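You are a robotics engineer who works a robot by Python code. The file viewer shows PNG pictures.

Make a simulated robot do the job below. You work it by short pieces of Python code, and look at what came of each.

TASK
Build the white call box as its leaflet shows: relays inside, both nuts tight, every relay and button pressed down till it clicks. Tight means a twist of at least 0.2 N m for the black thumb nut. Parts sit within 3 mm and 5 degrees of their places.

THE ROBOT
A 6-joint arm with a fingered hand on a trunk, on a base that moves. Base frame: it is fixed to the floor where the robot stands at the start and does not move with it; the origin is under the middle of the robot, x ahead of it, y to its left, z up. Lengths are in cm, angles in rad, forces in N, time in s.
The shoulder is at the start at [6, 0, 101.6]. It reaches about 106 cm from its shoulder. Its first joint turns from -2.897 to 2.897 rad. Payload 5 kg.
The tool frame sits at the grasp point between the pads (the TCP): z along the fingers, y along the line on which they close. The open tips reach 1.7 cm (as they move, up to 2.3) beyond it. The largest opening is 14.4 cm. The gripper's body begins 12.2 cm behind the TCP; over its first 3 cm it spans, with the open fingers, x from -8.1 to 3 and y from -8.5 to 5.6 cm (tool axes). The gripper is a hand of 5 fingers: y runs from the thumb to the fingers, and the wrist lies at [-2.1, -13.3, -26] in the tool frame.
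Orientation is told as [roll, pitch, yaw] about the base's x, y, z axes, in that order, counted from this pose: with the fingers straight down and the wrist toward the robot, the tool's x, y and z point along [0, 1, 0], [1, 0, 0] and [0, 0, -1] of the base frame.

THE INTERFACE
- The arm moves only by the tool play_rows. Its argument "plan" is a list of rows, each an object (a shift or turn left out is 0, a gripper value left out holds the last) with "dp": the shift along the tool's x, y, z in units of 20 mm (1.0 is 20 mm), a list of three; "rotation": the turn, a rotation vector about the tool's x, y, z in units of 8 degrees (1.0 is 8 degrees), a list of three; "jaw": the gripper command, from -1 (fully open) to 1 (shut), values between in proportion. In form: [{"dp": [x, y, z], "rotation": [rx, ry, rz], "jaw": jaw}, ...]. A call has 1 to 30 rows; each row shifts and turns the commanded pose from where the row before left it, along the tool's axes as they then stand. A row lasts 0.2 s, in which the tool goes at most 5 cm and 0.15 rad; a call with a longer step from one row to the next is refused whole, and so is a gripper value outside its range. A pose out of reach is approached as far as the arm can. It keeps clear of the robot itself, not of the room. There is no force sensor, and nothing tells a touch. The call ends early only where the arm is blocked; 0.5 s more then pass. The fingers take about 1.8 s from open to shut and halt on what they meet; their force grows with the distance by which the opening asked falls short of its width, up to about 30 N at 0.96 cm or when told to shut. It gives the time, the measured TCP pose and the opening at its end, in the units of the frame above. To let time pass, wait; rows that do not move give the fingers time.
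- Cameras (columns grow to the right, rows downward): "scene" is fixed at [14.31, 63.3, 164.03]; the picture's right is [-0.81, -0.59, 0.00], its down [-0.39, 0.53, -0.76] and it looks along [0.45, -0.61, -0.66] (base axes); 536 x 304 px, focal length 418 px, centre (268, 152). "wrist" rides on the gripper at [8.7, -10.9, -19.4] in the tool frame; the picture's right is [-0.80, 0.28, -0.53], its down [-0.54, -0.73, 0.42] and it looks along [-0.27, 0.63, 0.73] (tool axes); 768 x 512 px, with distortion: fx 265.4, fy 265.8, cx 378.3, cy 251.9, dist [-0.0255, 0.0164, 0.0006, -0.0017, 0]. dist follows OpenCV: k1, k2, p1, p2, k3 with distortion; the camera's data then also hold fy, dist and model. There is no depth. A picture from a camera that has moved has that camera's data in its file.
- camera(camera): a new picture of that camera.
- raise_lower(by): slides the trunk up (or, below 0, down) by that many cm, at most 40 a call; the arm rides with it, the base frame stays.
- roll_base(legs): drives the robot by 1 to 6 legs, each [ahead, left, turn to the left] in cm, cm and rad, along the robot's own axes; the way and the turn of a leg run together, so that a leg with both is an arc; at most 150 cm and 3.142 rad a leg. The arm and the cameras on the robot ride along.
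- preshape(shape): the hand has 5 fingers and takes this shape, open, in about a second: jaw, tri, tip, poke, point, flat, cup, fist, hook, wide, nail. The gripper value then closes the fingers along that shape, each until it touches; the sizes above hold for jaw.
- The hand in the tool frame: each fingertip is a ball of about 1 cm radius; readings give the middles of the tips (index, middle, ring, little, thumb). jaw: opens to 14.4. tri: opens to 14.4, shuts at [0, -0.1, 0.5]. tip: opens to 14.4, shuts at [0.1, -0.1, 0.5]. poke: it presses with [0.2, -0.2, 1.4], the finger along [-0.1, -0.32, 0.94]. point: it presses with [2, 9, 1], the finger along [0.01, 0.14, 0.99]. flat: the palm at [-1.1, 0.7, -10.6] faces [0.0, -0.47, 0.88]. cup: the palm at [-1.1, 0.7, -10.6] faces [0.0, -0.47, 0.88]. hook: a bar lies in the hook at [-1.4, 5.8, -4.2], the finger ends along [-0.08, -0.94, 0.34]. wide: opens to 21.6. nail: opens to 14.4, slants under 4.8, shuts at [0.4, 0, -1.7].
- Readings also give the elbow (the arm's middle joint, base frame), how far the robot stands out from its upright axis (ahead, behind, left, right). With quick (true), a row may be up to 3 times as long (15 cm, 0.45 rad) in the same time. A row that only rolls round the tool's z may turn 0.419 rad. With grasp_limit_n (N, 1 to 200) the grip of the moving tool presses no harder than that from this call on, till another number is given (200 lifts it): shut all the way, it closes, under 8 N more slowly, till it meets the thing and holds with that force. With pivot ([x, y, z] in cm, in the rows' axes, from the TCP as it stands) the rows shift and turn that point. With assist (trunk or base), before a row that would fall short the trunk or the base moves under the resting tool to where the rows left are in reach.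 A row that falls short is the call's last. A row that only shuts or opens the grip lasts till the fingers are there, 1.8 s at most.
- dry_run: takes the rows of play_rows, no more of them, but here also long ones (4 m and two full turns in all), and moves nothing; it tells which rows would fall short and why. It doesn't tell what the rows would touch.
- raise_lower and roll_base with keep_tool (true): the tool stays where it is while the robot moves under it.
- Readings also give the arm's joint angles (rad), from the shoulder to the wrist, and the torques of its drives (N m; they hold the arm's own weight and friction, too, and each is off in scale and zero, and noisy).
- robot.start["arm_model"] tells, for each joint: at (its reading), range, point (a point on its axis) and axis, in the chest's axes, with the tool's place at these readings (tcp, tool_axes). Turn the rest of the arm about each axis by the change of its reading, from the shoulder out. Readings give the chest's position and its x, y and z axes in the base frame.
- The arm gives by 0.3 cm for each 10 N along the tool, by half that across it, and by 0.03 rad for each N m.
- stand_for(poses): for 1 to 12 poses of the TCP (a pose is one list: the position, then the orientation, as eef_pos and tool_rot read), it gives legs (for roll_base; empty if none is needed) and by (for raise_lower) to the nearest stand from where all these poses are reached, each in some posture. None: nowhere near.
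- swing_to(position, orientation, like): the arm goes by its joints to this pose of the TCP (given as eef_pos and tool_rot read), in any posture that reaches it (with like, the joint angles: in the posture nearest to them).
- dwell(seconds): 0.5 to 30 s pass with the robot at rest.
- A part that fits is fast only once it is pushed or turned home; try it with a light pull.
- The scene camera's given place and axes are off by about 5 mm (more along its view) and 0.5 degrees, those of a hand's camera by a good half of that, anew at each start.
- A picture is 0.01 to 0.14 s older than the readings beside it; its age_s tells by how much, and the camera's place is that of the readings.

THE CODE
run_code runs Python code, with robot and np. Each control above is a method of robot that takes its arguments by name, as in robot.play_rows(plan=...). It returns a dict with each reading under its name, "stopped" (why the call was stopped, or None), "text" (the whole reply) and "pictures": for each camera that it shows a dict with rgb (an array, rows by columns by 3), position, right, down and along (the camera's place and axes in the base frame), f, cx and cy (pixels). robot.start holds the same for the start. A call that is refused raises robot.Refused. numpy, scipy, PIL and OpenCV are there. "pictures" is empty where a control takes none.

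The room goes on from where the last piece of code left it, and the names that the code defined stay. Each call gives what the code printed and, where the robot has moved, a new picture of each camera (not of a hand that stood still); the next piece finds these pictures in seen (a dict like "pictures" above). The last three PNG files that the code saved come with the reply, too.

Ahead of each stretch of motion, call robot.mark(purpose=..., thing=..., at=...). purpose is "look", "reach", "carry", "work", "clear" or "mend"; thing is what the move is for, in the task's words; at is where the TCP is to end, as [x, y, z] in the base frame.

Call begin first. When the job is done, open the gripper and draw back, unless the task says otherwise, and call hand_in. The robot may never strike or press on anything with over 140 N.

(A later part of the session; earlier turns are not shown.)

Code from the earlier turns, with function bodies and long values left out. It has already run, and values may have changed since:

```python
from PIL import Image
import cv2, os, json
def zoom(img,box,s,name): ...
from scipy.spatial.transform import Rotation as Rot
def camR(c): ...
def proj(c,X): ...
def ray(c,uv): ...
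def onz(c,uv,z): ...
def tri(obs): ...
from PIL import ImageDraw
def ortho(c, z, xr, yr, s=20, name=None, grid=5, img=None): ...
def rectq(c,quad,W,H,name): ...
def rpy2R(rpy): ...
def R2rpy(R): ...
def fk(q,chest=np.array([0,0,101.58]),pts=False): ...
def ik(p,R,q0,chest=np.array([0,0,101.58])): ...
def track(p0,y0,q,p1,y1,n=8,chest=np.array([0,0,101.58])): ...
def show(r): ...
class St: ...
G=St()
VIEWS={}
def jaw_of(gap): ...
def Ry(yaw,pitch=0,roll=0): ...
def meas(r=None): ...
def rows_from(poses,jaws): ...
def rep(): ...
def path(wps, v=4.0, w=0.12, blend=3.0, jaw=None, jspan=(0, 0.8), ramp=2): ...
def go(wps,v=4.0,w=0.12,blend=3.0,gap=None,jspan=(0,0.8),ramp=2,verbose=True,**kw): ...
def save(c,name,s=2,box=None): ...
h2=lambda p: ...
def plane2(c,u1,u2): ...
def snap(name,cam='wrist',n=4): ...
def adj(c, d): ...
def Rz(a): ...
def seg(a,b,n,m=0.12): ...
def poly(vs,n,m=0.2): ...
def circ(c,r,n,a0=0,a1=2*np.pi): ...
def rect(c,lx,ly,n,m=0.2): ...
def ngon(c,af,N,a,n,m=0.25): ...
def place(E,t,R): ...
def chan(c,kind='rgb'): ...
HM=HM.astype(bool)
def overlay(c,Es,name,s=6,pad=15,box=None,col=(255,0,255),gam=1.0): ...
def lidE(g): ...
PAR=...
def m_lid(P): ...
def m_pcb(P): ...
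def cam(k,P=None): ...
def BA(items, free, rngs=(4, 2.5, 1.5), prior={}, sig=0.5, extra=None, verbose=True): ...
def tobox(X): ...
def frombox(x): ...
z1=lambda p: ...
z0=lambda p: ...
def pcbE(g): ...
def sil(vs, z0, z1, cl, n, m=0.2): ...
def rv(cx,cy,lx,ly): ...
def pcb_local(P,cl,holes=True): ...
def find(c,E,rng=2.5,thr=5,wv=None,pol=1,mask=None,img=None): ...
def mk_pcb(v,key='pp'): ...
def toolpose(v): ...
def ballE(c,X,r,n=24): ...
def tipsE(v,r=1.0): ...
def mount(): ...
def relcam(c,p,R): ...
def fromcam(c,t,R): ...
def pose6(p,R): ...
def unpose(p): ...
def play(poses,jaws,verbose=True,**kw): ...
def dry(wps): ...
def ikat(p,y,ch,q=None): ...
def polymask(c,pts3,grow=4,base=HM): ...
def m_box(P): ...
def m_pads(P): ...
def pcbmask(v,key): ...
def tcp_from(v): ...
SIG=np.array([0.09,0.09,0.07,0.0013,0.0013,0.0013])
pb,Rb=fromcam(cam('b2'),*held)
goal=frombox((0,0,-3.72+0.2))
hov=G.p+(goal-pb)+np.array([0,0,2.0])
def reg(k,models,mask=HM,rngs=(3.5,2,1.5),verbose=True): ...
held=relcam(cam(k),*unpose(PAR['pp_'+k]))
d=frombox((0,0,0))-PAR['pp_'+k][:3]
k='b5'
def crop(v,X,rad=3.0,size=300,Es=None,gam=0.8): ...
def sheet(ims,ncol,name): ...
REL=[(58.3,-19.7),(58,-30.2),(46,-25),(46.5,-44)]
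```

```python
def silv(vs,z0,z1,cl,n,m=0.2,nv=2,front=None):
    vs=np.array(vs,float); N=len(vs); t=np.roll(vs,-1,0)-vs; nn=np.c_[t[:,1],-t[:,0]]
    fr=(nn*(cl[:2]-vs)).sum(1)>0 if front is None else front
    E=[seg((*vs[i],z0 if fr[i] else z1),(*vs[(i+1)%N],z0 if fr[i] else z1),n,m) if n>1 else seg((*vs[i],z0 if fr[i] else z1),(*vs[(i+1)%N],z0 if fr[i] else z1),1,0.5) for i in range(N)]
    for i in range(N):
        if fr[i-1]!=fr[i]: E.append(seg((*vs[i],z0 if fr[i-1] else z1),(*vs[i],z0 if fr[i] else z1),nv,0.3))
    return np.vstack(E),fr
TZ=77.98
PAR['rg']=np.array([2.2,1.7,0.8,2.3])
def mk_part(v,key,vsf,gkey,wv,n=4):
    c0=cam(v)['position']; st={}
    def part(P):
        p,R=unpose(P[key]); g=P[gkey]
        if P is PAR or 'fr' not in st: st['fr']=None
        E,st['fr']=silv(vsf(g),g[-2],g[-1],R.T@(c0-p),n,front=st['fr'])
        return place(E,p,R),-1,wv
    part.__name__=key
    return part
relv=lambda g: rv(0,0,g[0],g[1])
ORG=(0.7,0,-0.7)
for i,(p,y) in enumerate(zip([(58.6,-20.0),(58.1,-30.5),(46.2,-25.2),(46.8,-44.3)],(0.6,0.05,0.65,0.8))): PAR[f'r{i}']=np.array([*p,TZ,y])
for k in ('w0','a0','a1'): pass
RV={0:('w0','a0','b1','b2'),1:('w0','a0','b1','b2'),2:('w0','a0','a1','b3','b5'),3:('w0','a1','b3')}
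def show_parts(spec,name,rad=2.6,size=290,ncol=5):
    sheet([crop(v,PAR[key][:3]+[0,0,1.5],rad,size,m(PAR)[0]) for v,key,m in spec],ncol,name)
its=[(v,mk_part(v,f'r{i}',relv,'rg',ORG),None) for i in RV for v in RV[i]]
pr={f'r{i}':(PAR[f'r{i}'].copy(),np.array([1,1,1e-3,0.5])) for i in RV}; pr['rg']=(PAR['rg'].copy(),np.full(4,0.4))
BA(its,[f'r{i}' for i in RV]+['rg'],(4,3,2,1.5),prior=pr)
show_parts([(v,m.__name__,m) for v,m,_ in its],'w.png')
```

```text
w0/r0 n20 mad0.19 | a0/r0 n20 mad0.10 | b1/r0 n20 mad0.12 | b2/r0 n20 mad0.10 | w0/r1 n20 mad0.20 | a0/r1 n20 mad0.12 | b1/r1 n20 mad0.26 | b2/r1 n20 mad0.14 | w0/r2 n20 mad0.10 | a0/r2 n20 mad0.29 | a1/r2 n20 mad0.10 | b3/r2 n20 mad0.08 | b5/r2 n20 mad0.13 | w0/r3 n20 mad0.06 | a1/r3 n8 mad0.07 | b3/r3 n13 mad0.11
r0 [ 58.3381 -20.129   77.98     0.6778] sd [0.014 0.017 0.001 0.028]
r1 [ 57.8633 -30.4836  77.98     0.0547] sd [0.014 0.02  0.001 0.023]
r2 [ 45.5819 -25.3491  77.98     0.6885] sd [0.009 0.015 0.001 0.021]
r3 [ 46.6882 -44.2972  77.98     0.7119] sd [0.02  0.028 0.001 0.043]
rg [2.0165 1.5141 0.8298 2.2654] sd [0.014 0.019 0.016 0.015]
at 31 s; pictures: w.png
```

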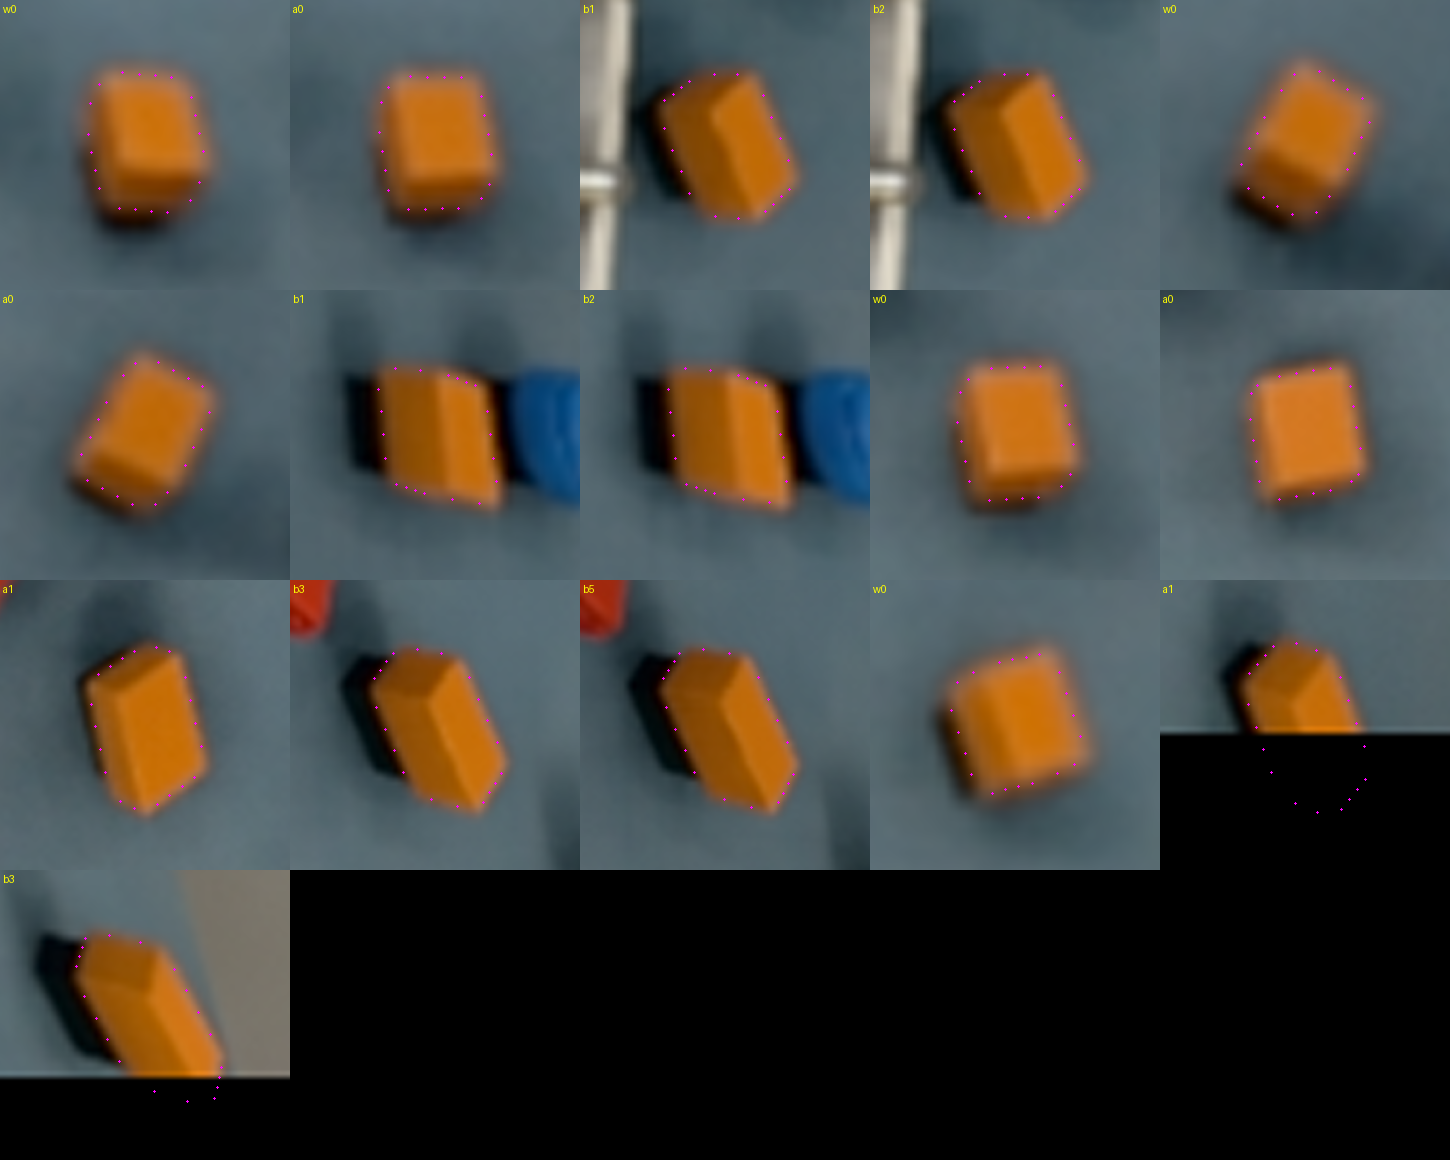

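```python
MT=np.array([8.75,-10.9,-19.39]); MR=mount()[1].mean().as_matrix()
def tcp_from(v):
    c=adj(VIEWS[v],PAR.get('v_'+v,np.zeros(6))); R=camR(c).T@MR.T; return c['position']-R@MT,R
for v in ('a2','a3','a4','a5','b3','b4','b5'):
    p,R=tcp_from(v); print(v,'true-cmd',p-VIEWS[v]['cmd'][0],Rot.from_matrix(R@VIEWS[v]['cmd'][1].T).as_rotvec())
UP=np.array([0,0,1.])
def release(gap,ease=0.0):
    ps=[];js=[]
    if ease: ps.append((G.p+UP*ease,G.R)); js.append(None)
    ps.append((G.p+UP*ease,G.R)); js.append(jaw_of(gap))
    return play(ps,js,verbose=False,grasp_limit_n=200)
def hop(p,R,zc,gap=None,v=3.5,w=0.13,blend=3.5,via=[],R0_=None,**kw):
    # up, across, straight down
    p=np.array(p,float); a=np.r_[G.p[:2],max(zc,G.p[2]+0.01)]; b=np.r_[p[:2],max(zc,p[2]+0.01)]
    return go([(a,G.R)]+via+[(b,R),(p,R)],v=v,w=w,blend=blend,gap=gap,**kw)
robot.mark(purpose='clear',thing='green circuit board',at=[52.9,-0.5,87.5])
release(4.2,0.38)
rp=PAR['r0']; pg=np.array([rp[0],rp[1],80.15])
robot.mark(purpose='reach',thing='orange relay',at=pg.tolist())
hop(pg,Ry(rp[3]),88.5,gap=3.6); k='c0'; snap(k); print(G.r['joint angles'])
m=mk_part(k,'r0',relv,'rg',ORG)
sheet([crop(k,PAR['r0'][:3]+[0,0,1.5],4.5,700,[m(PAR)[0],tipsE(k)])],1,'w.png')
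overlay(cam(k),[mk_pcb(k,'pp_b4')(PAR)[0],m_box(PAR)[0],m_lid(PAR)[0]],'w2.png',s=7,gam=0.8);
```

```text
a2 true-cmd [ 0.072  0.245 -0.049] [ 0.    -0.     0.004]
a3 true-cmd [-0.142  0.263 -0.255] [0.002 0.002 0.001]
a4 true-cmd [-0.008  0.219 -0.141] [ 0.004 -0.001  0.002]
a5 true-cmd [-0.076  0.216 -0.104] [0.003 0.    0.004]
b3 true-cmd [0.084 0.092 0.043] [-0.001 -0.001 -0.001]
b4 true-cmd [0.001 0.083 0.149] [-0.001 -0.002 -0.001]
b5 true-cmd [0.009 0.068 0.459] [-0.002 -0.005 -0.001]
t35.7 pos [ 58.56 -20.18  80.34] rpy [0.003 0.001 0.677] err [ 0.222 -0.051  0.19 ] gap 3.63 tips [-0.02, 2.81, 0.58] [0.03, -2.98, 0.35]
[0.663, 0.312, 0.0, 1.77, 0.412, 1.22, -2.063]
at 36 s; pictures: scene, wrist, w.png, w2.png
```

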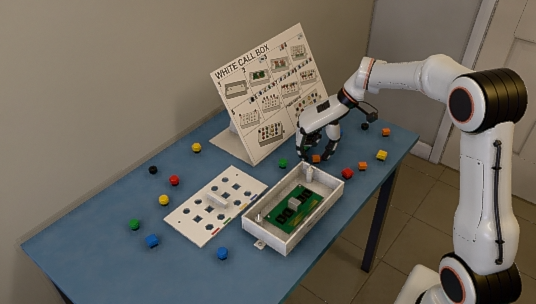

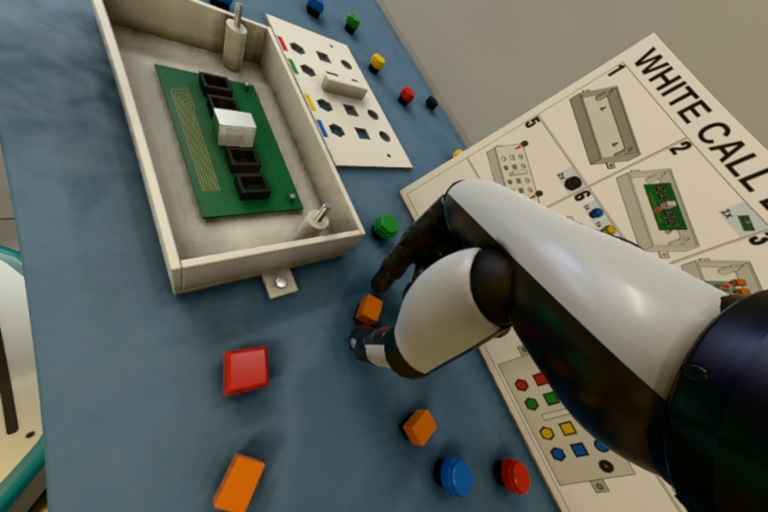

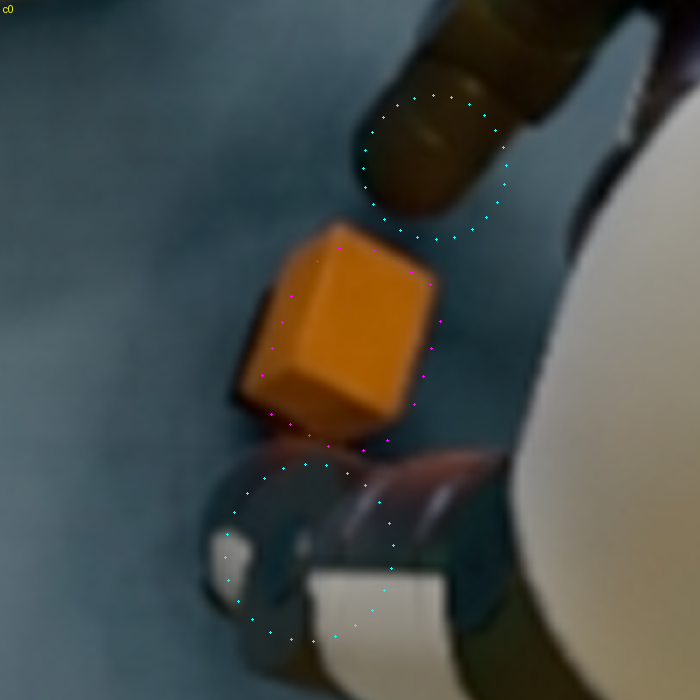

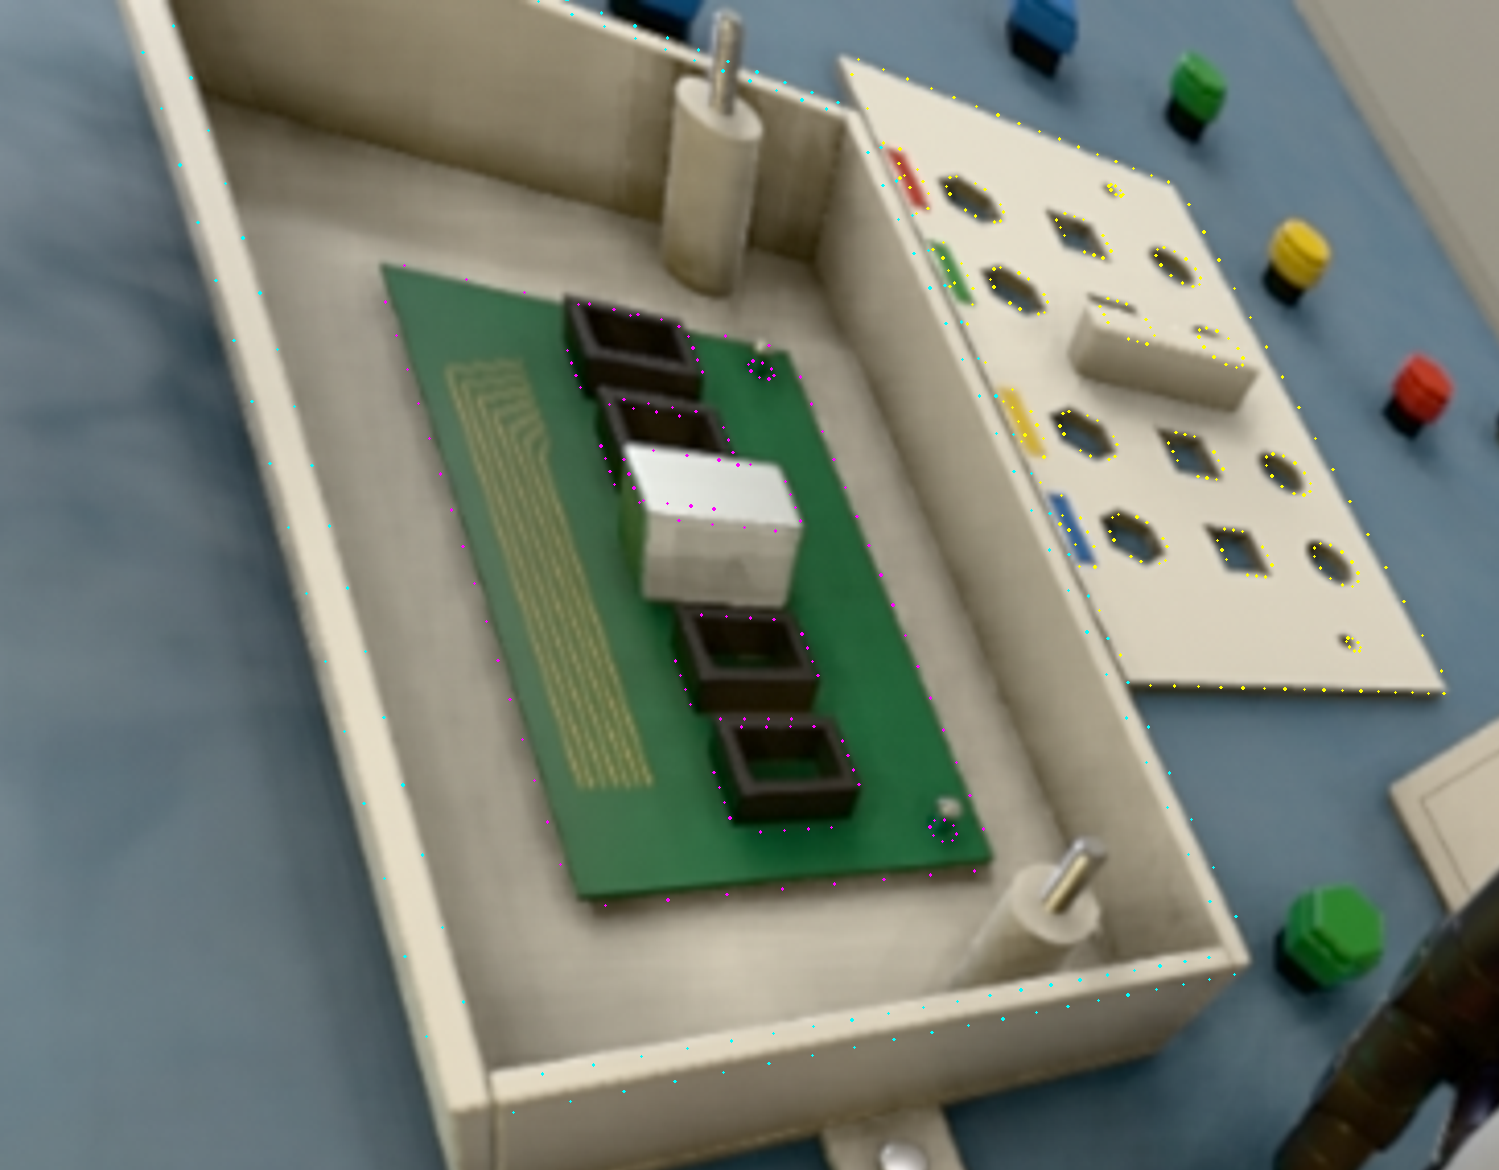

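```python
PAR['pq']=np.r_[frombox((0,0,-3.52)),PAR['bp'][3]]
PAR['sg']=np.array([0.0,2.96,5.8,2.4,1.86,1.0,1.8,1.3])
def mk_sock(v,which=(0,1,2,3)):
    c0=cam(v)['position']
    def sock(P):
        sx,s1,s2,sl,sw,sh,il,iw=P['sg']; p,R=unpose(P['pq']); cl=R.T@(c0-p); E=[];W=[]
        for i in which:
            u=(s2,s1,-s1,-s2)[i]
            # top rim, outer and inner
            o=rect((sx,u,sh),sl,sw,4); n=rect((sx,u,sh),il,iw,4)
            fo=np.einsum('ij,ij->i',np.c_[o[:,4],-o[:,3]],cl[:2]-o[:,:2])>0 if P is PAR else FO[v,i][0]
            fi=np.einsum('ij,ij->i',np.c_[n[:,4],-n[:,3]],cl[:2]-n[:,:2])<0 if P is PAR else FO[v,i][1]
            FO[v,i]=(fo,fi)
            E+=[o,n]; W+=[np.where(fo[:,None],(-1.,0,-0.5),(-0.5,1,0.)),np.where(fi[:,None],(1.,0.5,0.5),(1.5,-0.5,0))]
        return place(np.vstack(E),p,R),1,np.vstack(W)
    return sock
FO={}
k='c0'; PAR['v_c0']=np.zeros(6)
mb={k:pcbmask(k,'pp_'+k) for k in ('b1','b2','b3','b4')}; mb['b5']=mb['b4']
base_items=[(k,m,HM) for k in ('w0','a0','a1','a2') for m in (m_lid,m_box)]+[(k,m,mb[k]) for k in mb for m in (m_lid,m_box)]+[('c0',m,HM) for m in (m_lid,m_box)]
base_items+=[(k,mk_pcb(k),HM) for k in ('a1','a2','a3','a4')]+[('c0',mk_pcb('c0','pq'),HM)]
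RV={0:('w0','a0','b1','b2','c0'),1:('w0','a0','b1','b2','c0'),2:('w0','a0','a1','b3','b5','c0'),3:('w0','a1','b3')}
rel_items=[(v,mk_part(v,f'r{i}',relv,'rg',ORG),None) for i in RV for v in RV[i]]
PAR['v_a4']=np.zeros(6)
reg('c0',[m_lid,m_box],rngs=(5,3,2))
vs=['v_'+k for k in ('w0','a0','a1','a2','a3','a4','b1','b2','b3','b4','b5','c0')]
pri={'rg':(PAR['rg'].copy(),np.full(4,0.4))}
ex=lambda P:np.r_[(P['lp'][2]-P['pp'][2]-0.2)/0.05,(P['bp'][2]-P['lp'][2]-4.15)/0.1,[(P[f'r{i}'][2]-P['lp'][2]+0.38)/0.005 for i in range(4)]]
import time; t0=time.time()
BA(base_items+rel_items,['lp','bp','bg','pp','pq','pg','MC','r0','r1','r2','r3','rg']+vs,(2,1.5),prior=pri,extra=ex); print(time.time()-t0)
k='c0'; m=mk_part(k,'r0',relv,'rg',ORG)
sheet([crop(k,PAR['r0'][:3]+[0,0,1.5],4.5,700,[m(PAR)[0],tipsE(k)])],1,'w.png')
overlay(cam(k),[mk_sock(k)(PAR)[0]],'w2.png',s=10,gam=0.6);
```

```text
c0/m_lid n240 mad0.10 | c0/m_box n129 mad0.17
v_c0 [ 0.1657  0.1532 -0.2422 -0.0005  0.0007  0.0012] sd 
w0/m_lid n244 mad0.13 | w0/m_box n155 mad0.09 | a0/m_lid n256 mad0.11 | a0/m_box n134 mad0.08 | a1/m_lid n256 mad0.09 | a1/m_box n146 mad0.14 | a2/m_lid n216 mad0.11 | a2/m_box n21 mad0.14 | b1/m_lid n146 mad0.08 | b1/m_box n75 mad0.17 | b2/m_lid n151 mad0.07 | b2/m_box n78 mad0.20 | b3/m_lid n242 mad0.07 | b3/m_box n116 mad0.09 | b4/m_lid n247 mad0.08 | b4/m_box n113 mad0.11 | b5/m_lid n243 mad0.09 | b5/m_box n113 mad0.08 | c0/m_lid n239 mad0.10 | c0/m_box n128 mad0.13 | a1/pcb n110 mad0.11 | a2/pcb n141 mad0.10 | a3/pcb n79 mad0.14 | a4/pcb n76 mad0.21 | c0/pcb n121 mad0.25 | w0/r0 n20 mad0.13 | a0/r0 n20 mad0.17 | b1/r0 n20 mad0.14 | b2/r0 n20 mad0.10 | c0/r0 n19 mad0.19 | w0/r1 n20 mad0.09 | a0/r1 n20 mad0.13 | b1/r1 n20 mad0.25 | b2/r1 n20 mad0.15 | c0/r1 n20 mad0.10 | w0/r2 n20 mad0.12 | a0/r2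 n20 mad0.27 | a1/r2 n20 mad0.15 | b3/r2 n20 mad0.09 | b5/r2 n20 mad0.12 | c0/r2 n16 mad0.15 | w0/r3 n20 mad0.11 | a1/r3 n8 mad0.10 | b3/r3 n13 mad0.12
lp [71.2077  9.7414 78.2887 -0.0487] sd [0.123 0.109 0.252 0.001]
bp [52.8898 -0.407  82.4608 -0.0479] sd [0.122 0.113 0.251 0.001]
bg [26.3612 13.9744  0.4726] sd [0.013 0.009 0.003]
pp [93.5602 30.0037 78.033  -0.0508] sd [0.131 0.111 0.253 0.002]
pq [52.8631 -0.4647 79.0388 -0.05  ] sd [0.124 0.117 0.254 0.002]
pg [15.9224  8.3457  0.3077] sd [0.026 0.019 0.023]
MC [-0.2289  0.0957 -0.2272 -0.0028  0.0028  0.0033] sd [0.164 0.152 0.2   0.001 0.001 0.001]
r0 [ 58.0915 -19.9793  77.9081   0.691 ] sd [0.123 0.112 0.252 0.021]
r1 [ 57.6067 -30.3487  77.9088   0.0634] sd [0.124 0.113 0.252 0.017]
r2 [ 45.3328 -25.2086  77.9091   0.6981] sd [0.122 0.116 0.252 0.013]
r3 [ 46.4461 -44.1847  77.909    0.718 ] sd [0.128 0.123 0.252 0.043]
rg [2.019  1.5417 0.8406 2.277 ] sd [0.011 0.012 0.02  0.02 ]
v_w0 [ 0.0729  0.0106 -0.0101  0.0006 -0.0005 -0.0011] sd 
v_a0 [-0.0075  0.0154 -0.0128 -0.0003  0.0007  0.0008] sd 
v_a1 [-0.086   0.0022  0.0867 -0.002   0.0001 -0.0021] sd 
v_a2 [-0.0603  0.0316  0.0291  0.0004 -0.0007 -0.0003] sd 
v_a3 [-0.0186 -0.0135  0.0631 -0.0002 -0.0001  0.0003] sd 
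v_a4 [-0.0155  0.0769 -0.0545 -0.0004 -0.0003  0.    ] sd 
v_b1 [ 0.031  -0.0913  0.0831 -0.0007  0.0006 -0.0008] sd 
v_b2 [-0.0644  0.0959  0.0105 -0.0013 -0.0004  0.0002] sd 
v_b3 [-0.0394 -0.0282 -0.0819  0.001  -0.0003  0.0011] sd 
v_b4 [ 0.0138 -0.0512 -0.0426  0.0023  0.0004  0.0004] sd 
v_b5 [ 0.0551 -0.0313 -0.01    0.0007  0.0003  0.0012] sd 
v_c0 [ 0.0891 -0.0047 -0.0785 -0.0002  0.0003  0.0004] sd 
88.91636943817139
at 36 s; pictures: w.png, w2.png
```

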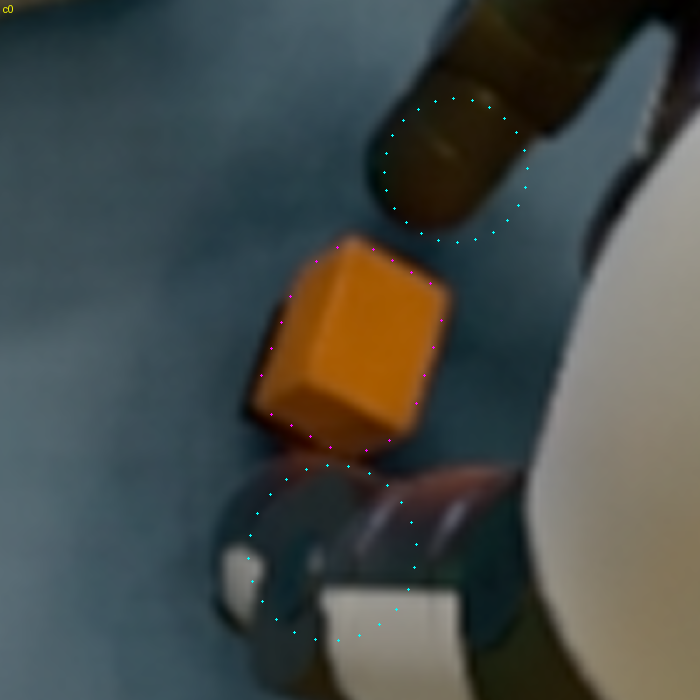

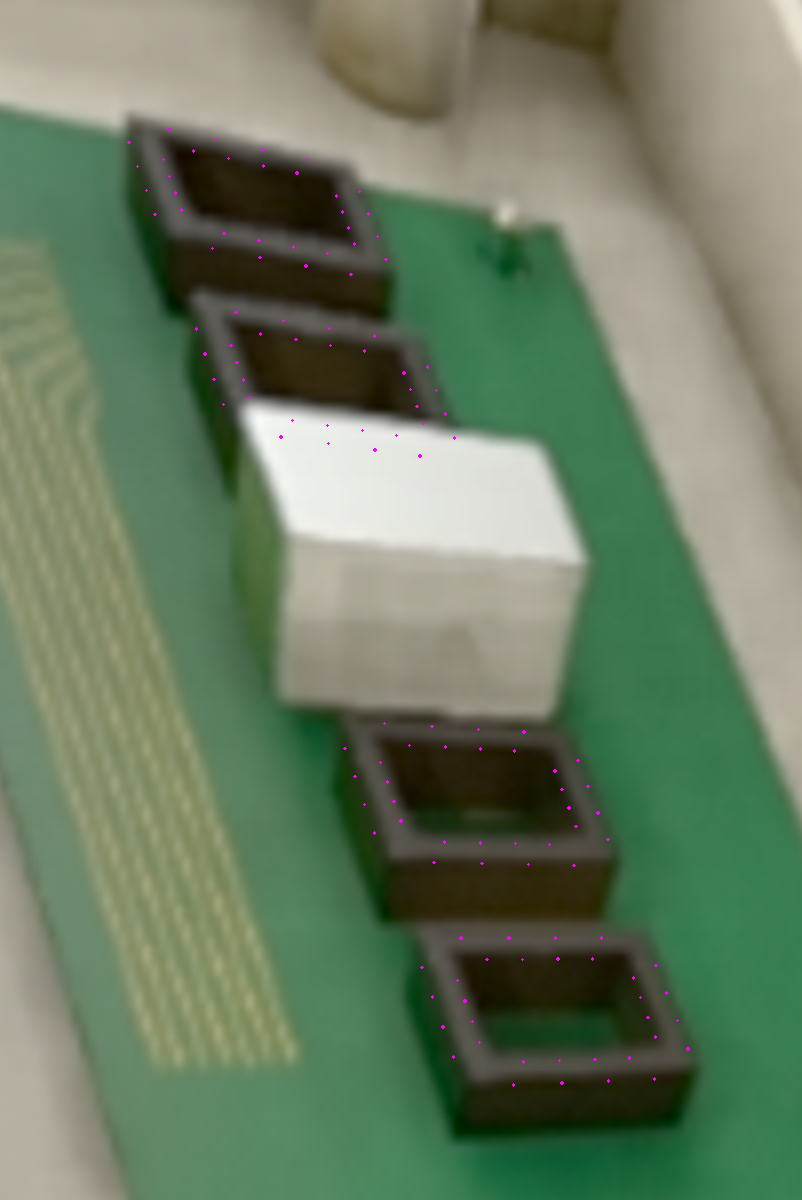

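```python
TZ=PAR['lp'][2]-0.38
def in_tool(v,X):
    p,R=tcp_from(v); return R.T@(np.array(X)-p)
p,R=tcp_from('c0'); print('tcp',p,p-G.p,R2rpy(R)); print('relay top in tool',in_tool('c0',PAR['r0'][:3]+[0,0,2.28]))
def tipsE(v,r=1.0):
    p,R=tcp_from(v); ft=np.array(VIEWS[v]['rd']['fingertips']); return np.vstack([ballE(cam(v),p+R@ft[i],r) for i in (0,4)])
PAR['sg'][5]=1.1
PAR['pp_b5']=PAR['pq'].copy()
BA([('c0',mk_sock('c0',(0,2,3)),HM),('b4',mk_sock('b4',(0,1)),HM),('b5',mk_sock('b5',(0,1)),HM)],['sg'],(2,1.2,1.2))
print('pq in box',tobox(PAR['pq'][:3]))
sheet([crop(v,PAR['pq'][:3]+[0,u,1],3.5,600,mk_sock(v)(PAR)[0],gam=0.6) for v,u in (('c0',-4.4),('b5',4.4))]+[crop(v,tcp_from(v)[0],4.5,600,tipsE(v)) for v in ('c0','a3')],2,'w.png')
```

```text
tcp [ 58.449 -20.09   80.277] [0.111 0.039 0.127] [ 0.004 -0.     0.678]
relay top in tool [ 0.31  -0.209  0.09 ]
c0/sock n83 mad0.33 | b4/sock n51 mad0.42 | b5/sock n56 mad0.21
sg [-0.0005  3.0187  5.8108  2.3804  1.8399  1.1203  1.8104  1.3572] sd [0.009 0.012 0.008 0.018 0.017 0.015 0.017 0.019]
pq in box [-0.024 -0.059 -3.422]
at 36 s; pictures: w.png
```

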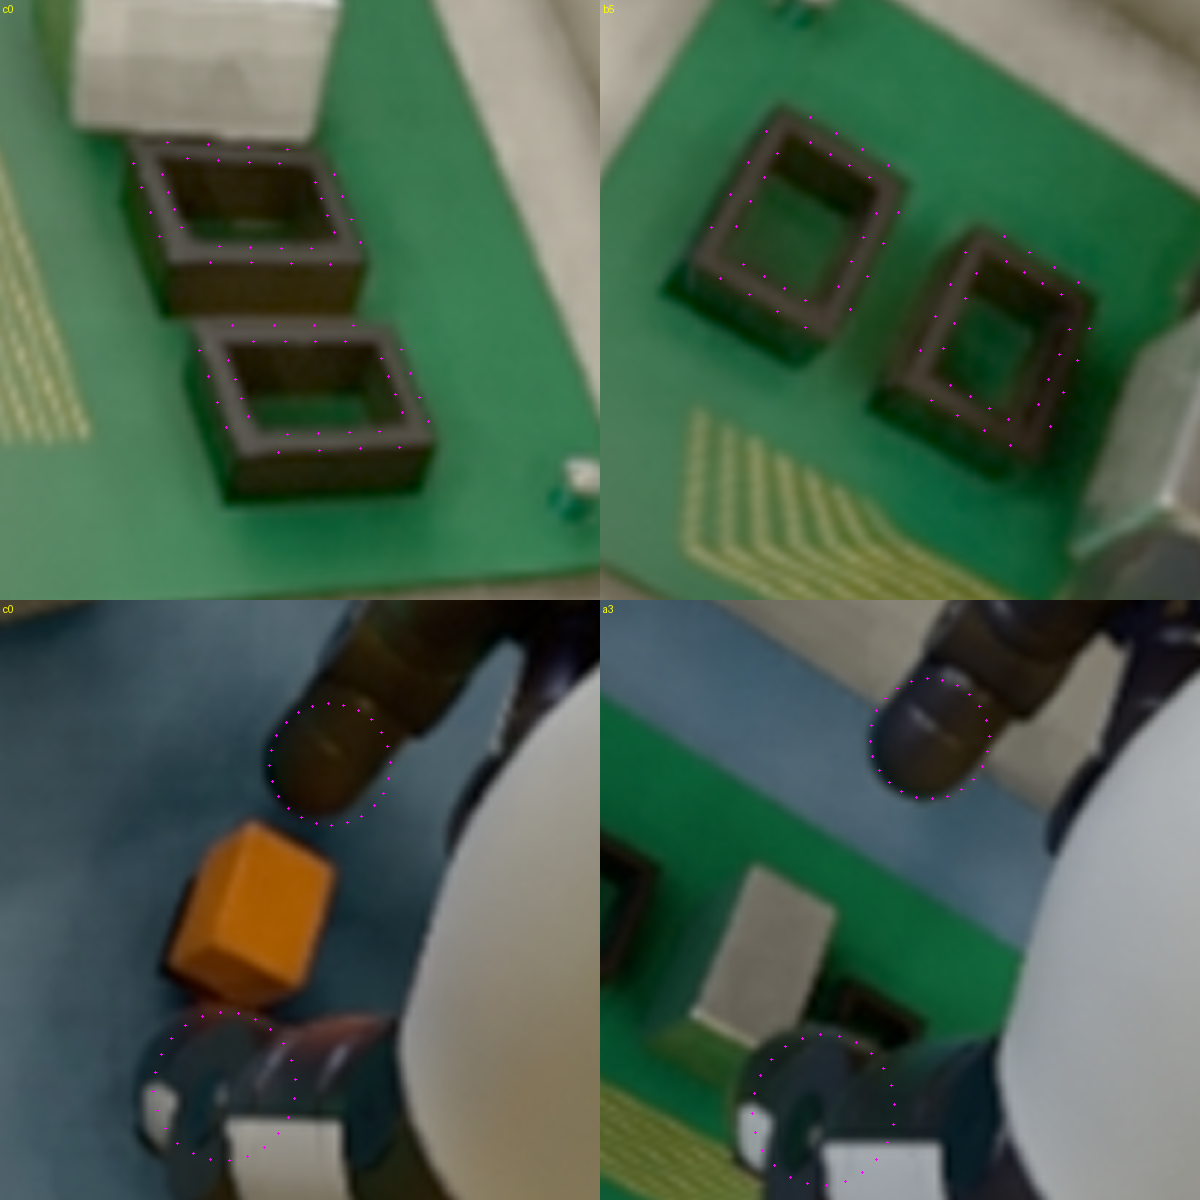

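```python
def grip(limit=25,pre=None):
    ps=[];js=[]
    if pre is not None: ps.append((G.p+pre,G.R)); js.append(None)
    ps.append((G.p+(0 if pre is None else pre),G.R)); js.append(1.0)
    return play(ps,js,grasp_limit_n=limit)
grip(25,G.R@np.array([0.24,-0.1,0.2]))
k='c1'; snap(k); reg(k,[m_lid,m_box])
def fit_part(k,key,vsf,gkey,wv,init,sd,mask=None,rngs=(3,2,1.5),verbose=True):
    PAR[key]=np.array(init,float); m=mk_part(k,key,vsf,gkey,wv)
    BA([(k,m,mask)],[key],rngs,prior={key:(PAR[key].copy(),np.array(sd))},verbose=verbose); return m
m=fit_part(k,'h',relv,'rg',ORG,np.r_[PAR['r0'],0,0],[.3,.3,.01,.1,.01,.01])
print('in tool',in_tool(k,PAR['h'][:3]+[0,0,2.28]))
sheet([crop(k,PAR['h'][:3]+[0,0,1.5],3,700,[m(PAR)[0]]),crop(k,PAR['h'][:3]+[0,0,1.5],3,700)],2,'w.png')
```

```text
t37.4 pos [ 58.22 -19.94  80.17] rpy [0.003 0.001 0.677] err [0.11  0.065 0.22 ] gap 1.42 tips [0.08, 1.64, 0.66] [0.0, -1.97, 0.34]
c1/m_lid n236 mad0.11 | c1/m_box n127 mad0.12
v_c1 [ 0.0137 -0.0271 -0.1078 -0.0004 -0.0003 -0.0001] sd 
c1/h n14 mad0.10
h [ 58.3365 -19.8689  77.9085   0.7126   0.0017   0.0007] sd [0.03  0.025 0.01  0.034 0.01  0.01 ]
in tool [-0.036  0.105 -0.067]
at 37 s; pictures: scene, wrist, w.png
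```

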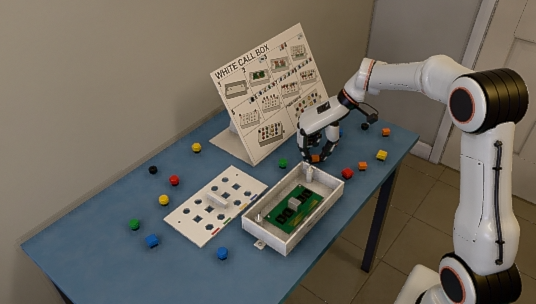

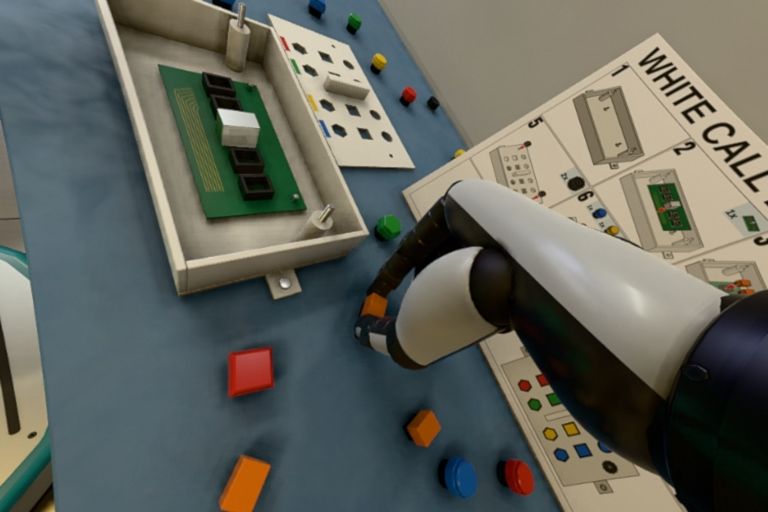

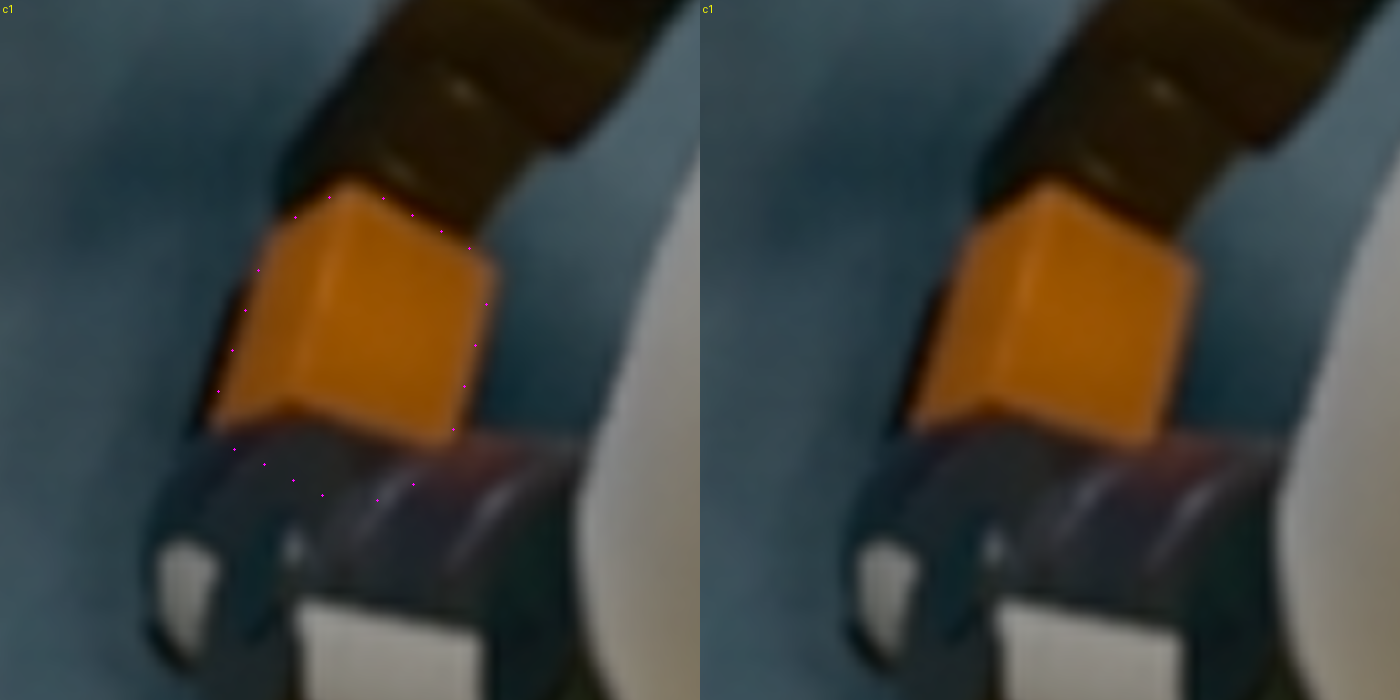

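```python
def mk_relay_full(v,key,near=True):
    def relay(P):
        p,R=unpose(P[key]); lx,ly,z0,z1=P['rg']; a,b=lx/2,ly/2; fa,fb=P['rf']/2
        # local x along the pinch (far = +x), +y to the left (camera side)
        S=[(seg((a,-b,z1),(a,b,z1),6,0.15),(-.7,0,.7)),      # far top
           (seg((a,b,z1),(a,b,z0),4,0.2),(-.7,0,.7)),        # far-left upright
           (seg((a,b,z0),(-a,b,z0),8,0.12),(-.7,0,.7)),      # left bottom
           (seg((-a,-b,z1),(a,-b,z1),8,0.15),(-.7,0,.7)),    # right top
           (seg((a,b,z1),(-a,b,z1),8,0.15),(-1,-1,0)),       # left top (inner)
           (seg((-a,b,z1),(-a,-b,z1),5,0.15),(-1,-1,0)),     # near top (inner)
           (seg((fa*0.4,fb,0),(-fa*0.8,fb,0),4,0.1),(0,.7,.7))]
        if near: S+=[(seg((-a,b,z0),(-a,-b,z0),5,0.15),(-.7,0,.7)),(seg((-a,-b,z0),(-a,-b,z1),3,0.25),(-.7,0,.7))]
        return place(np.vstack([s[0] for s in S]),p,R),1,np.vstack([np.tile(s[1],(len(s[0]),1)) for s in S])
    return relay
PAR['rf']=np.array([1.7,1.25]); PAR['rg0']=PAR['rg'].copy()
PAR['h0']=np.r_[PAR['r0'],0,0]
BA([('c0',mk_relay_full('c0','h0'),None)],['h0','rg','rf'],(2,1.5,1.2),prior={'h0':(PAR['h0'].copy(),np.array([.05,.05,.002,.05,.001,.001])),'rg':(PAR['rg'].copy(),np.full(4,0.05)),'rf':(PAR['rf'].copy(),np.array([.01,.2]))})
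for sd in ([.3,.3,.01,.1,.005,.005],[.3,.3,.15,.1,.005,.005],[.3,.3,.05,.1,.1,.1]):
    PAR['h']=np.r_[PAR['r0'][:3]+[0.2,0.1,0],0.7,0,0]
    s=BA([('c1',mk_relay_full('c1','h',False),None)],['h'],(2,1.5,1.2),prior={'h':(np.r_[PAR['r0'],0,0],np.array(sd))},sig=0.3); print('cost',s.cost)
sheet([crop('c0',PAR['h0'][:3]+[0,0,1.5],2.5,700,[mk_relay_full('c0','h0')(PAR)[0]]),crop('c1',PAR['h'][:3]+[0,0,1.5],2.5,700,[mk_relay_full('c1','h',False)(PAR)[0]])],2,'w.png')
```

```text
c0/relay n50 mad0.15
h0 [ 58.0845 -19.9816  77.9081   0.6954  -0.0001  -0.    ] sd [0.024 0.011 0.002 0.017 0.001 0.001]
rg [2.0578 1.581  0.8538 2.2659] sd [0.025 0.021 0.039 0.035]
rf [1.7    1.2644] sd [0.01  0.059]
c1/relay n39 mad0.14
h [ 58.3286 -19.8771  77.9083   0.6998  -0.0031   0.0006] sd [0.015 0.011 0.01  0.013 0.004 0.005]
cost 7.074938855857039
c1/relay n39 mad0.14
h [ 58.2937 -19.8794  77.9521   0.702   -0.003    0.0007] sd [0.071 0.013 0.094 0.013 0.004 0.005]
cost 5.958780012621603
c1/relay n40 mad0.13
h [ 58.29   -19.9204  77.93     0.6933  -0.0164   0.0281] sd [0.049 0.027 0.048 0.013 0.009 0.02 ]
cost 7.853508473003764
at 37 s; pictures: w.png
```

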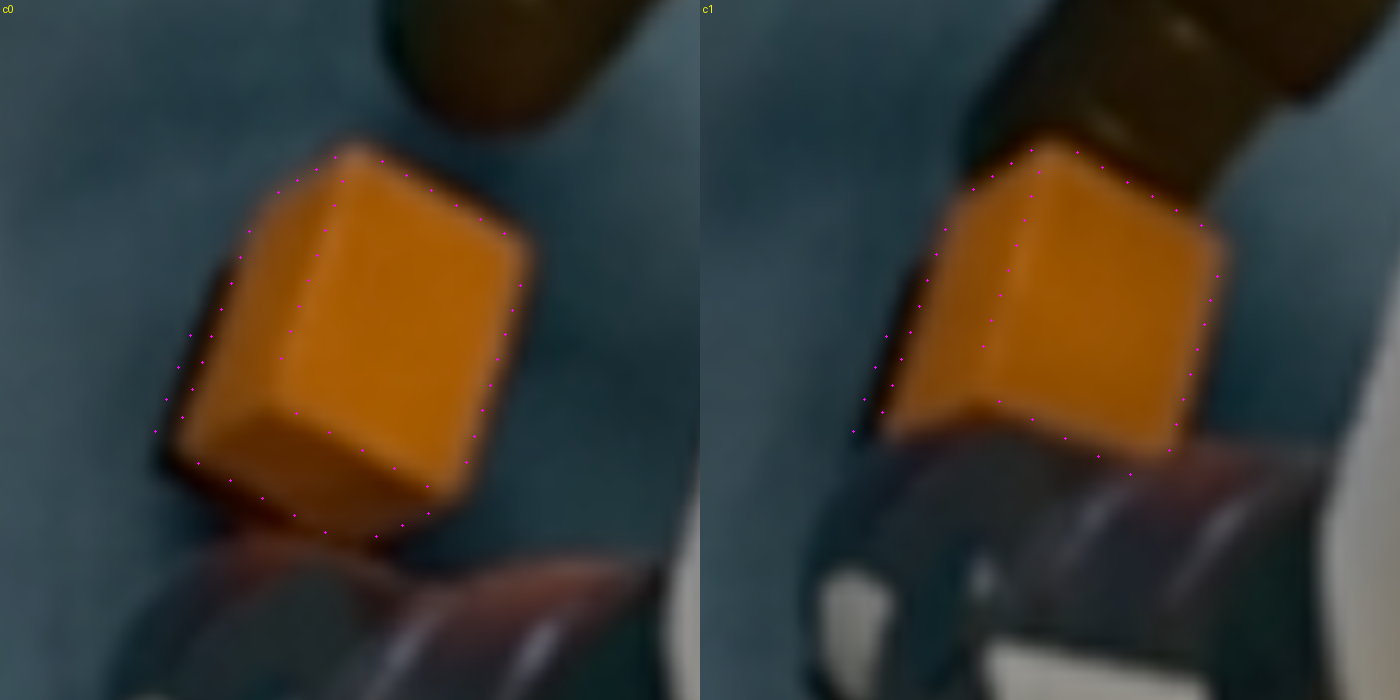

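```python
PAR['h']=np.r_[PAR['r0'][:3]+[0.2,0.1,0],0.7,0,0]
BA([('c1',mk_relay_full('c1','h',False),None)],['h'],(2,1.5,1.2),prior={'h':(np.r_[PAR['r0'],0,0],np.array([.3,.3,.04,.1,.015,.015]))},sig=0.3)
held=relcam(cam('c1'),*unpose(PAR['h']))
G.off=np.array([0.09,0.06,0.08])   # true minus commanded, in free air
def held_in_tool(v):
    p,R=fromcam(cam(v),*held); pt,Rt=tcp_from(v); return Rt.T@(p-pt),Rt.T@R
def yaw_of(R): return np.arctan2(R[1,0],R[0,0])
def tcp_for(v,pos,yaw):
    t,Ro=held_in_tool(v); y0=yaw_of(Ry(0)@Ro); R=Ry(yaw-y0); return np.array(pos)-R@t-G.off,R
def socket(i):
    sx,s1,s2=PAR['sg'][:3]; p,R=unpose(PAR['pq']); return p+R@np.array([sx,(s2,s1,-s1,-s2)[i],PAR['sg'][5]]),PAR['pq'][3]
def mk_pcb_out(v):
    f=mk_pcb(v,'pq')
    def pcbo(P):
        E,pol,W=f(P); return E[:48],pol,W[:48]
    return pcbo
def measure_relay(k,i,open_socks,sd=(.1,.1,.03,.03,.02,.02)):
    global held
    snap(k); PAR['v_'+k]=np.zeros(6); p,R=fromcam(cam(k),*held)
    mk=polymask(cam(k),np.array([(x,y,z) for x,y in rv(0,0,2.1,1.6) for z in (0,2.3)])@R.T+p,3)
    BA([(k,m_lid,mk),(k,m_box,mk),(k,mk_sock(k,open_socks),mk)] if open_socks else [(k,m_lid,mk),(k,m_box,mk)],['v_'+k],(3.5,2,1.3),prior={'v_'+k:(np.zeros(6),SIG*1.3)})
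    PAR['h']=pose6(*fromcam(cam(k),*held)); h0=PAR['h'].copy()
    BA([(k,mk_relay_full(k,'h',False),None)],['h'],(2.5,1.5,1.2),prior={'h':(h0,np.array(sd))},sig=0.3)
    s,y=socket(i); print('moved in hand',PAR['h']-h0); print('relay-socket',PAR['h'][:3]-s,'yaw',PAR['h'][3]-y,'true-cmd',tcp_from(k)[0]-G.p,'torq',G.r['joint torques'])
    sheet([crop(k,PAR['h'][:3]+[0,0,1],3.5,700,[mk_relay_full(k,'h',False)(PAR)[0],mk_sock(k)(PAR)[0]],gam=0.7),crop(k,PAR['h'][:3]+[0,0,1],3.5,700,gam=0.7)],2,'w.png')
    return PAR['h'][:3]-s,PAR['h'][3]-y
s,y=socket(3); p,R=tcp_for('c1',s+[0,0,0.6],y); print(p,R2rpy(R))
robot.mark(purpose='carry',thing='orange relay',at=(p-[0,0,1.4]).tolist())
hop(p,R,88.5); e,ey=measure_relay('c2',3,(0,1,2,3))
```

```text
c1/relay n39 mad0.10
h [ 58.3209 -19.8893  77.9167   0.7022  -0.0105   0.0053] sd [0.036 0.019 0.038 0.013 0.008 0.012]
[52.405 -6.272 82.884] [ 0.     0.    -0.074]
t40.7 pos [52.32 -6.18 82.76] rpy [-0.006  0.004 -0.075] err [-0.085  0.092 -0.124] gap 1.36 tips [0.08, 1.64, 0.66] [0.16, -1.95, 0.34]
c2/m_lid n245 mad0.08 | c2/m_box n101 mad0.13 | c2/sock n91 mad0.29
v_c2 [ 0.1133  0.0669 -0.1465  0.0001 -0.0009  0.0006] sd 
c2/relay n29 mad0.15
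h [52.3267 -6.1122 80.5324 -0.0456 -0.0415  0.0158] sd [0.033 0.025 0.029 0.013 0.014 0.014]
moved in hand [-0.035  0.044 -0.009  0.004 -0.024  0.008]
relay-socket [-0.245  0.156  0.373] yaw 0.004399574667988647 true-cmd [-0.113  0.179 -0.138] torq [-0.64, -12.65, -0.24, -17.15, 0.34, -1.91, -0.08]
at 41 s; pictures: scene, wrist, w.png
```

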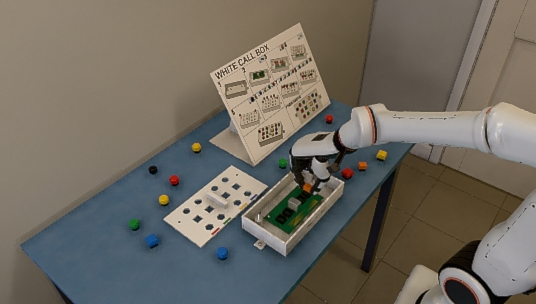

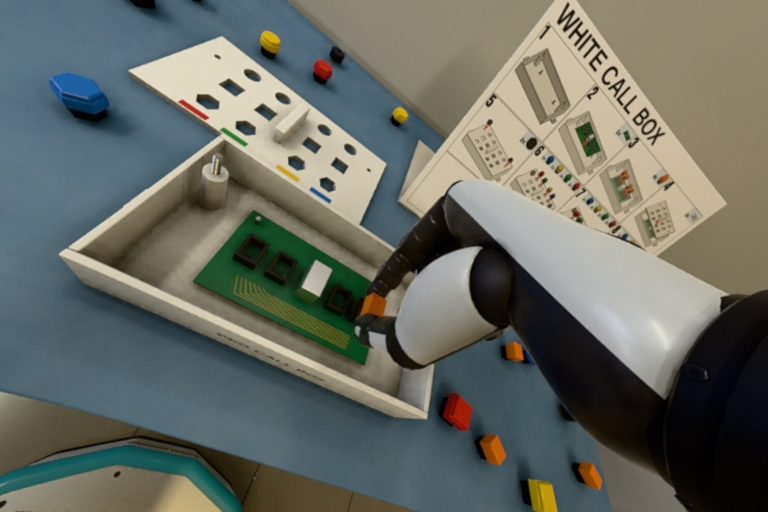

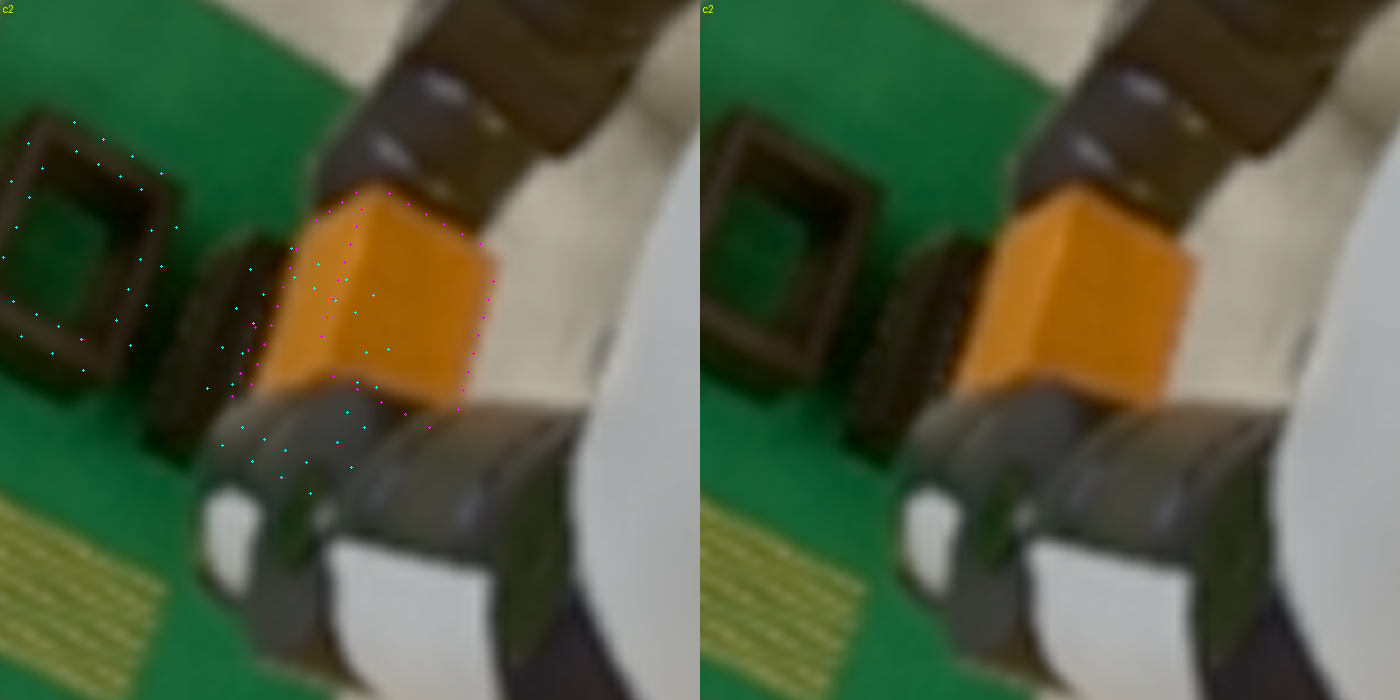

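```python
def same(vs,box=(345,280,400,335),s=12,gam=0.7,name='w.png',ncol=None):
    ims=[]
    for v in vs:
        im=(255*(VIEWS[v]['fl'].clip(0,255)/255.)**gam).astype(np.uint8)
        I=Image.fromarray(im).resize(((box[2]-box[0])*s,(box[3]-box[1])*s),Image.BICUBIC,box=box); d=ImageDraw.Draw(I)
        for x in range(0,I.size[0],5*s):
            for y in range(0,I.size[1],5*s): d.ellipse([x-1,y-1,x+1,y+1],fill=(0,255,255))
        d.text((3,3),v,fill=(255,255,0)); ims.append(I)
    sheet(ims,ncol or len(ims),name)
same(['c1','c2'])
for v in ('c1','c2'):
    im=VIEWS[v]['fl']
    print(v,(im[305,358:392,0]-im[305,358:392,2]).round(0)); print(v,(im[288:320,378,0]-im[288:320,378,2]).round(0))
```

```text
c1 [-26. -25. -22. -12.  10.  41.  72.  93. 104. 109. 114. 120. 128. 134. 137. 138. 138. 138. 138. 137. 136. 135. 134. 131. 129. 127. 118.  95.  55.  14. -14.
 -24. -27. -26.]
c1 [ 16.  18.  22.  24.  29.  28.  52.  86. 107. 120. 126. 128. 130. 132. 133. 134. 135. 136. 136. 135. 134. 132. 130. 127. 124. 120. 110.  90.  62.  34.  16.
   6.]
c2 [ 10.  10.  14.  21.  54.  92. 123. 139. 144. 146. 146. 144. 138. 131. 130. 129. 129. 129. 128. 128. 129. 131. 134. 135. 135. 129. 112.  82.  53.  36.  29.
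  28.  28.  27.]
c2 [ 16.  17.  19.  22.  28.  32.  48.  81. 105. 119. 126. 128. 128. 128. 128. 128. 128. 129. 130. 130. 130. 130. 129. 127. 128. 122. 107.  80.  52.  36.  27.
  21.]
at 41 s; pictures: w.png
```

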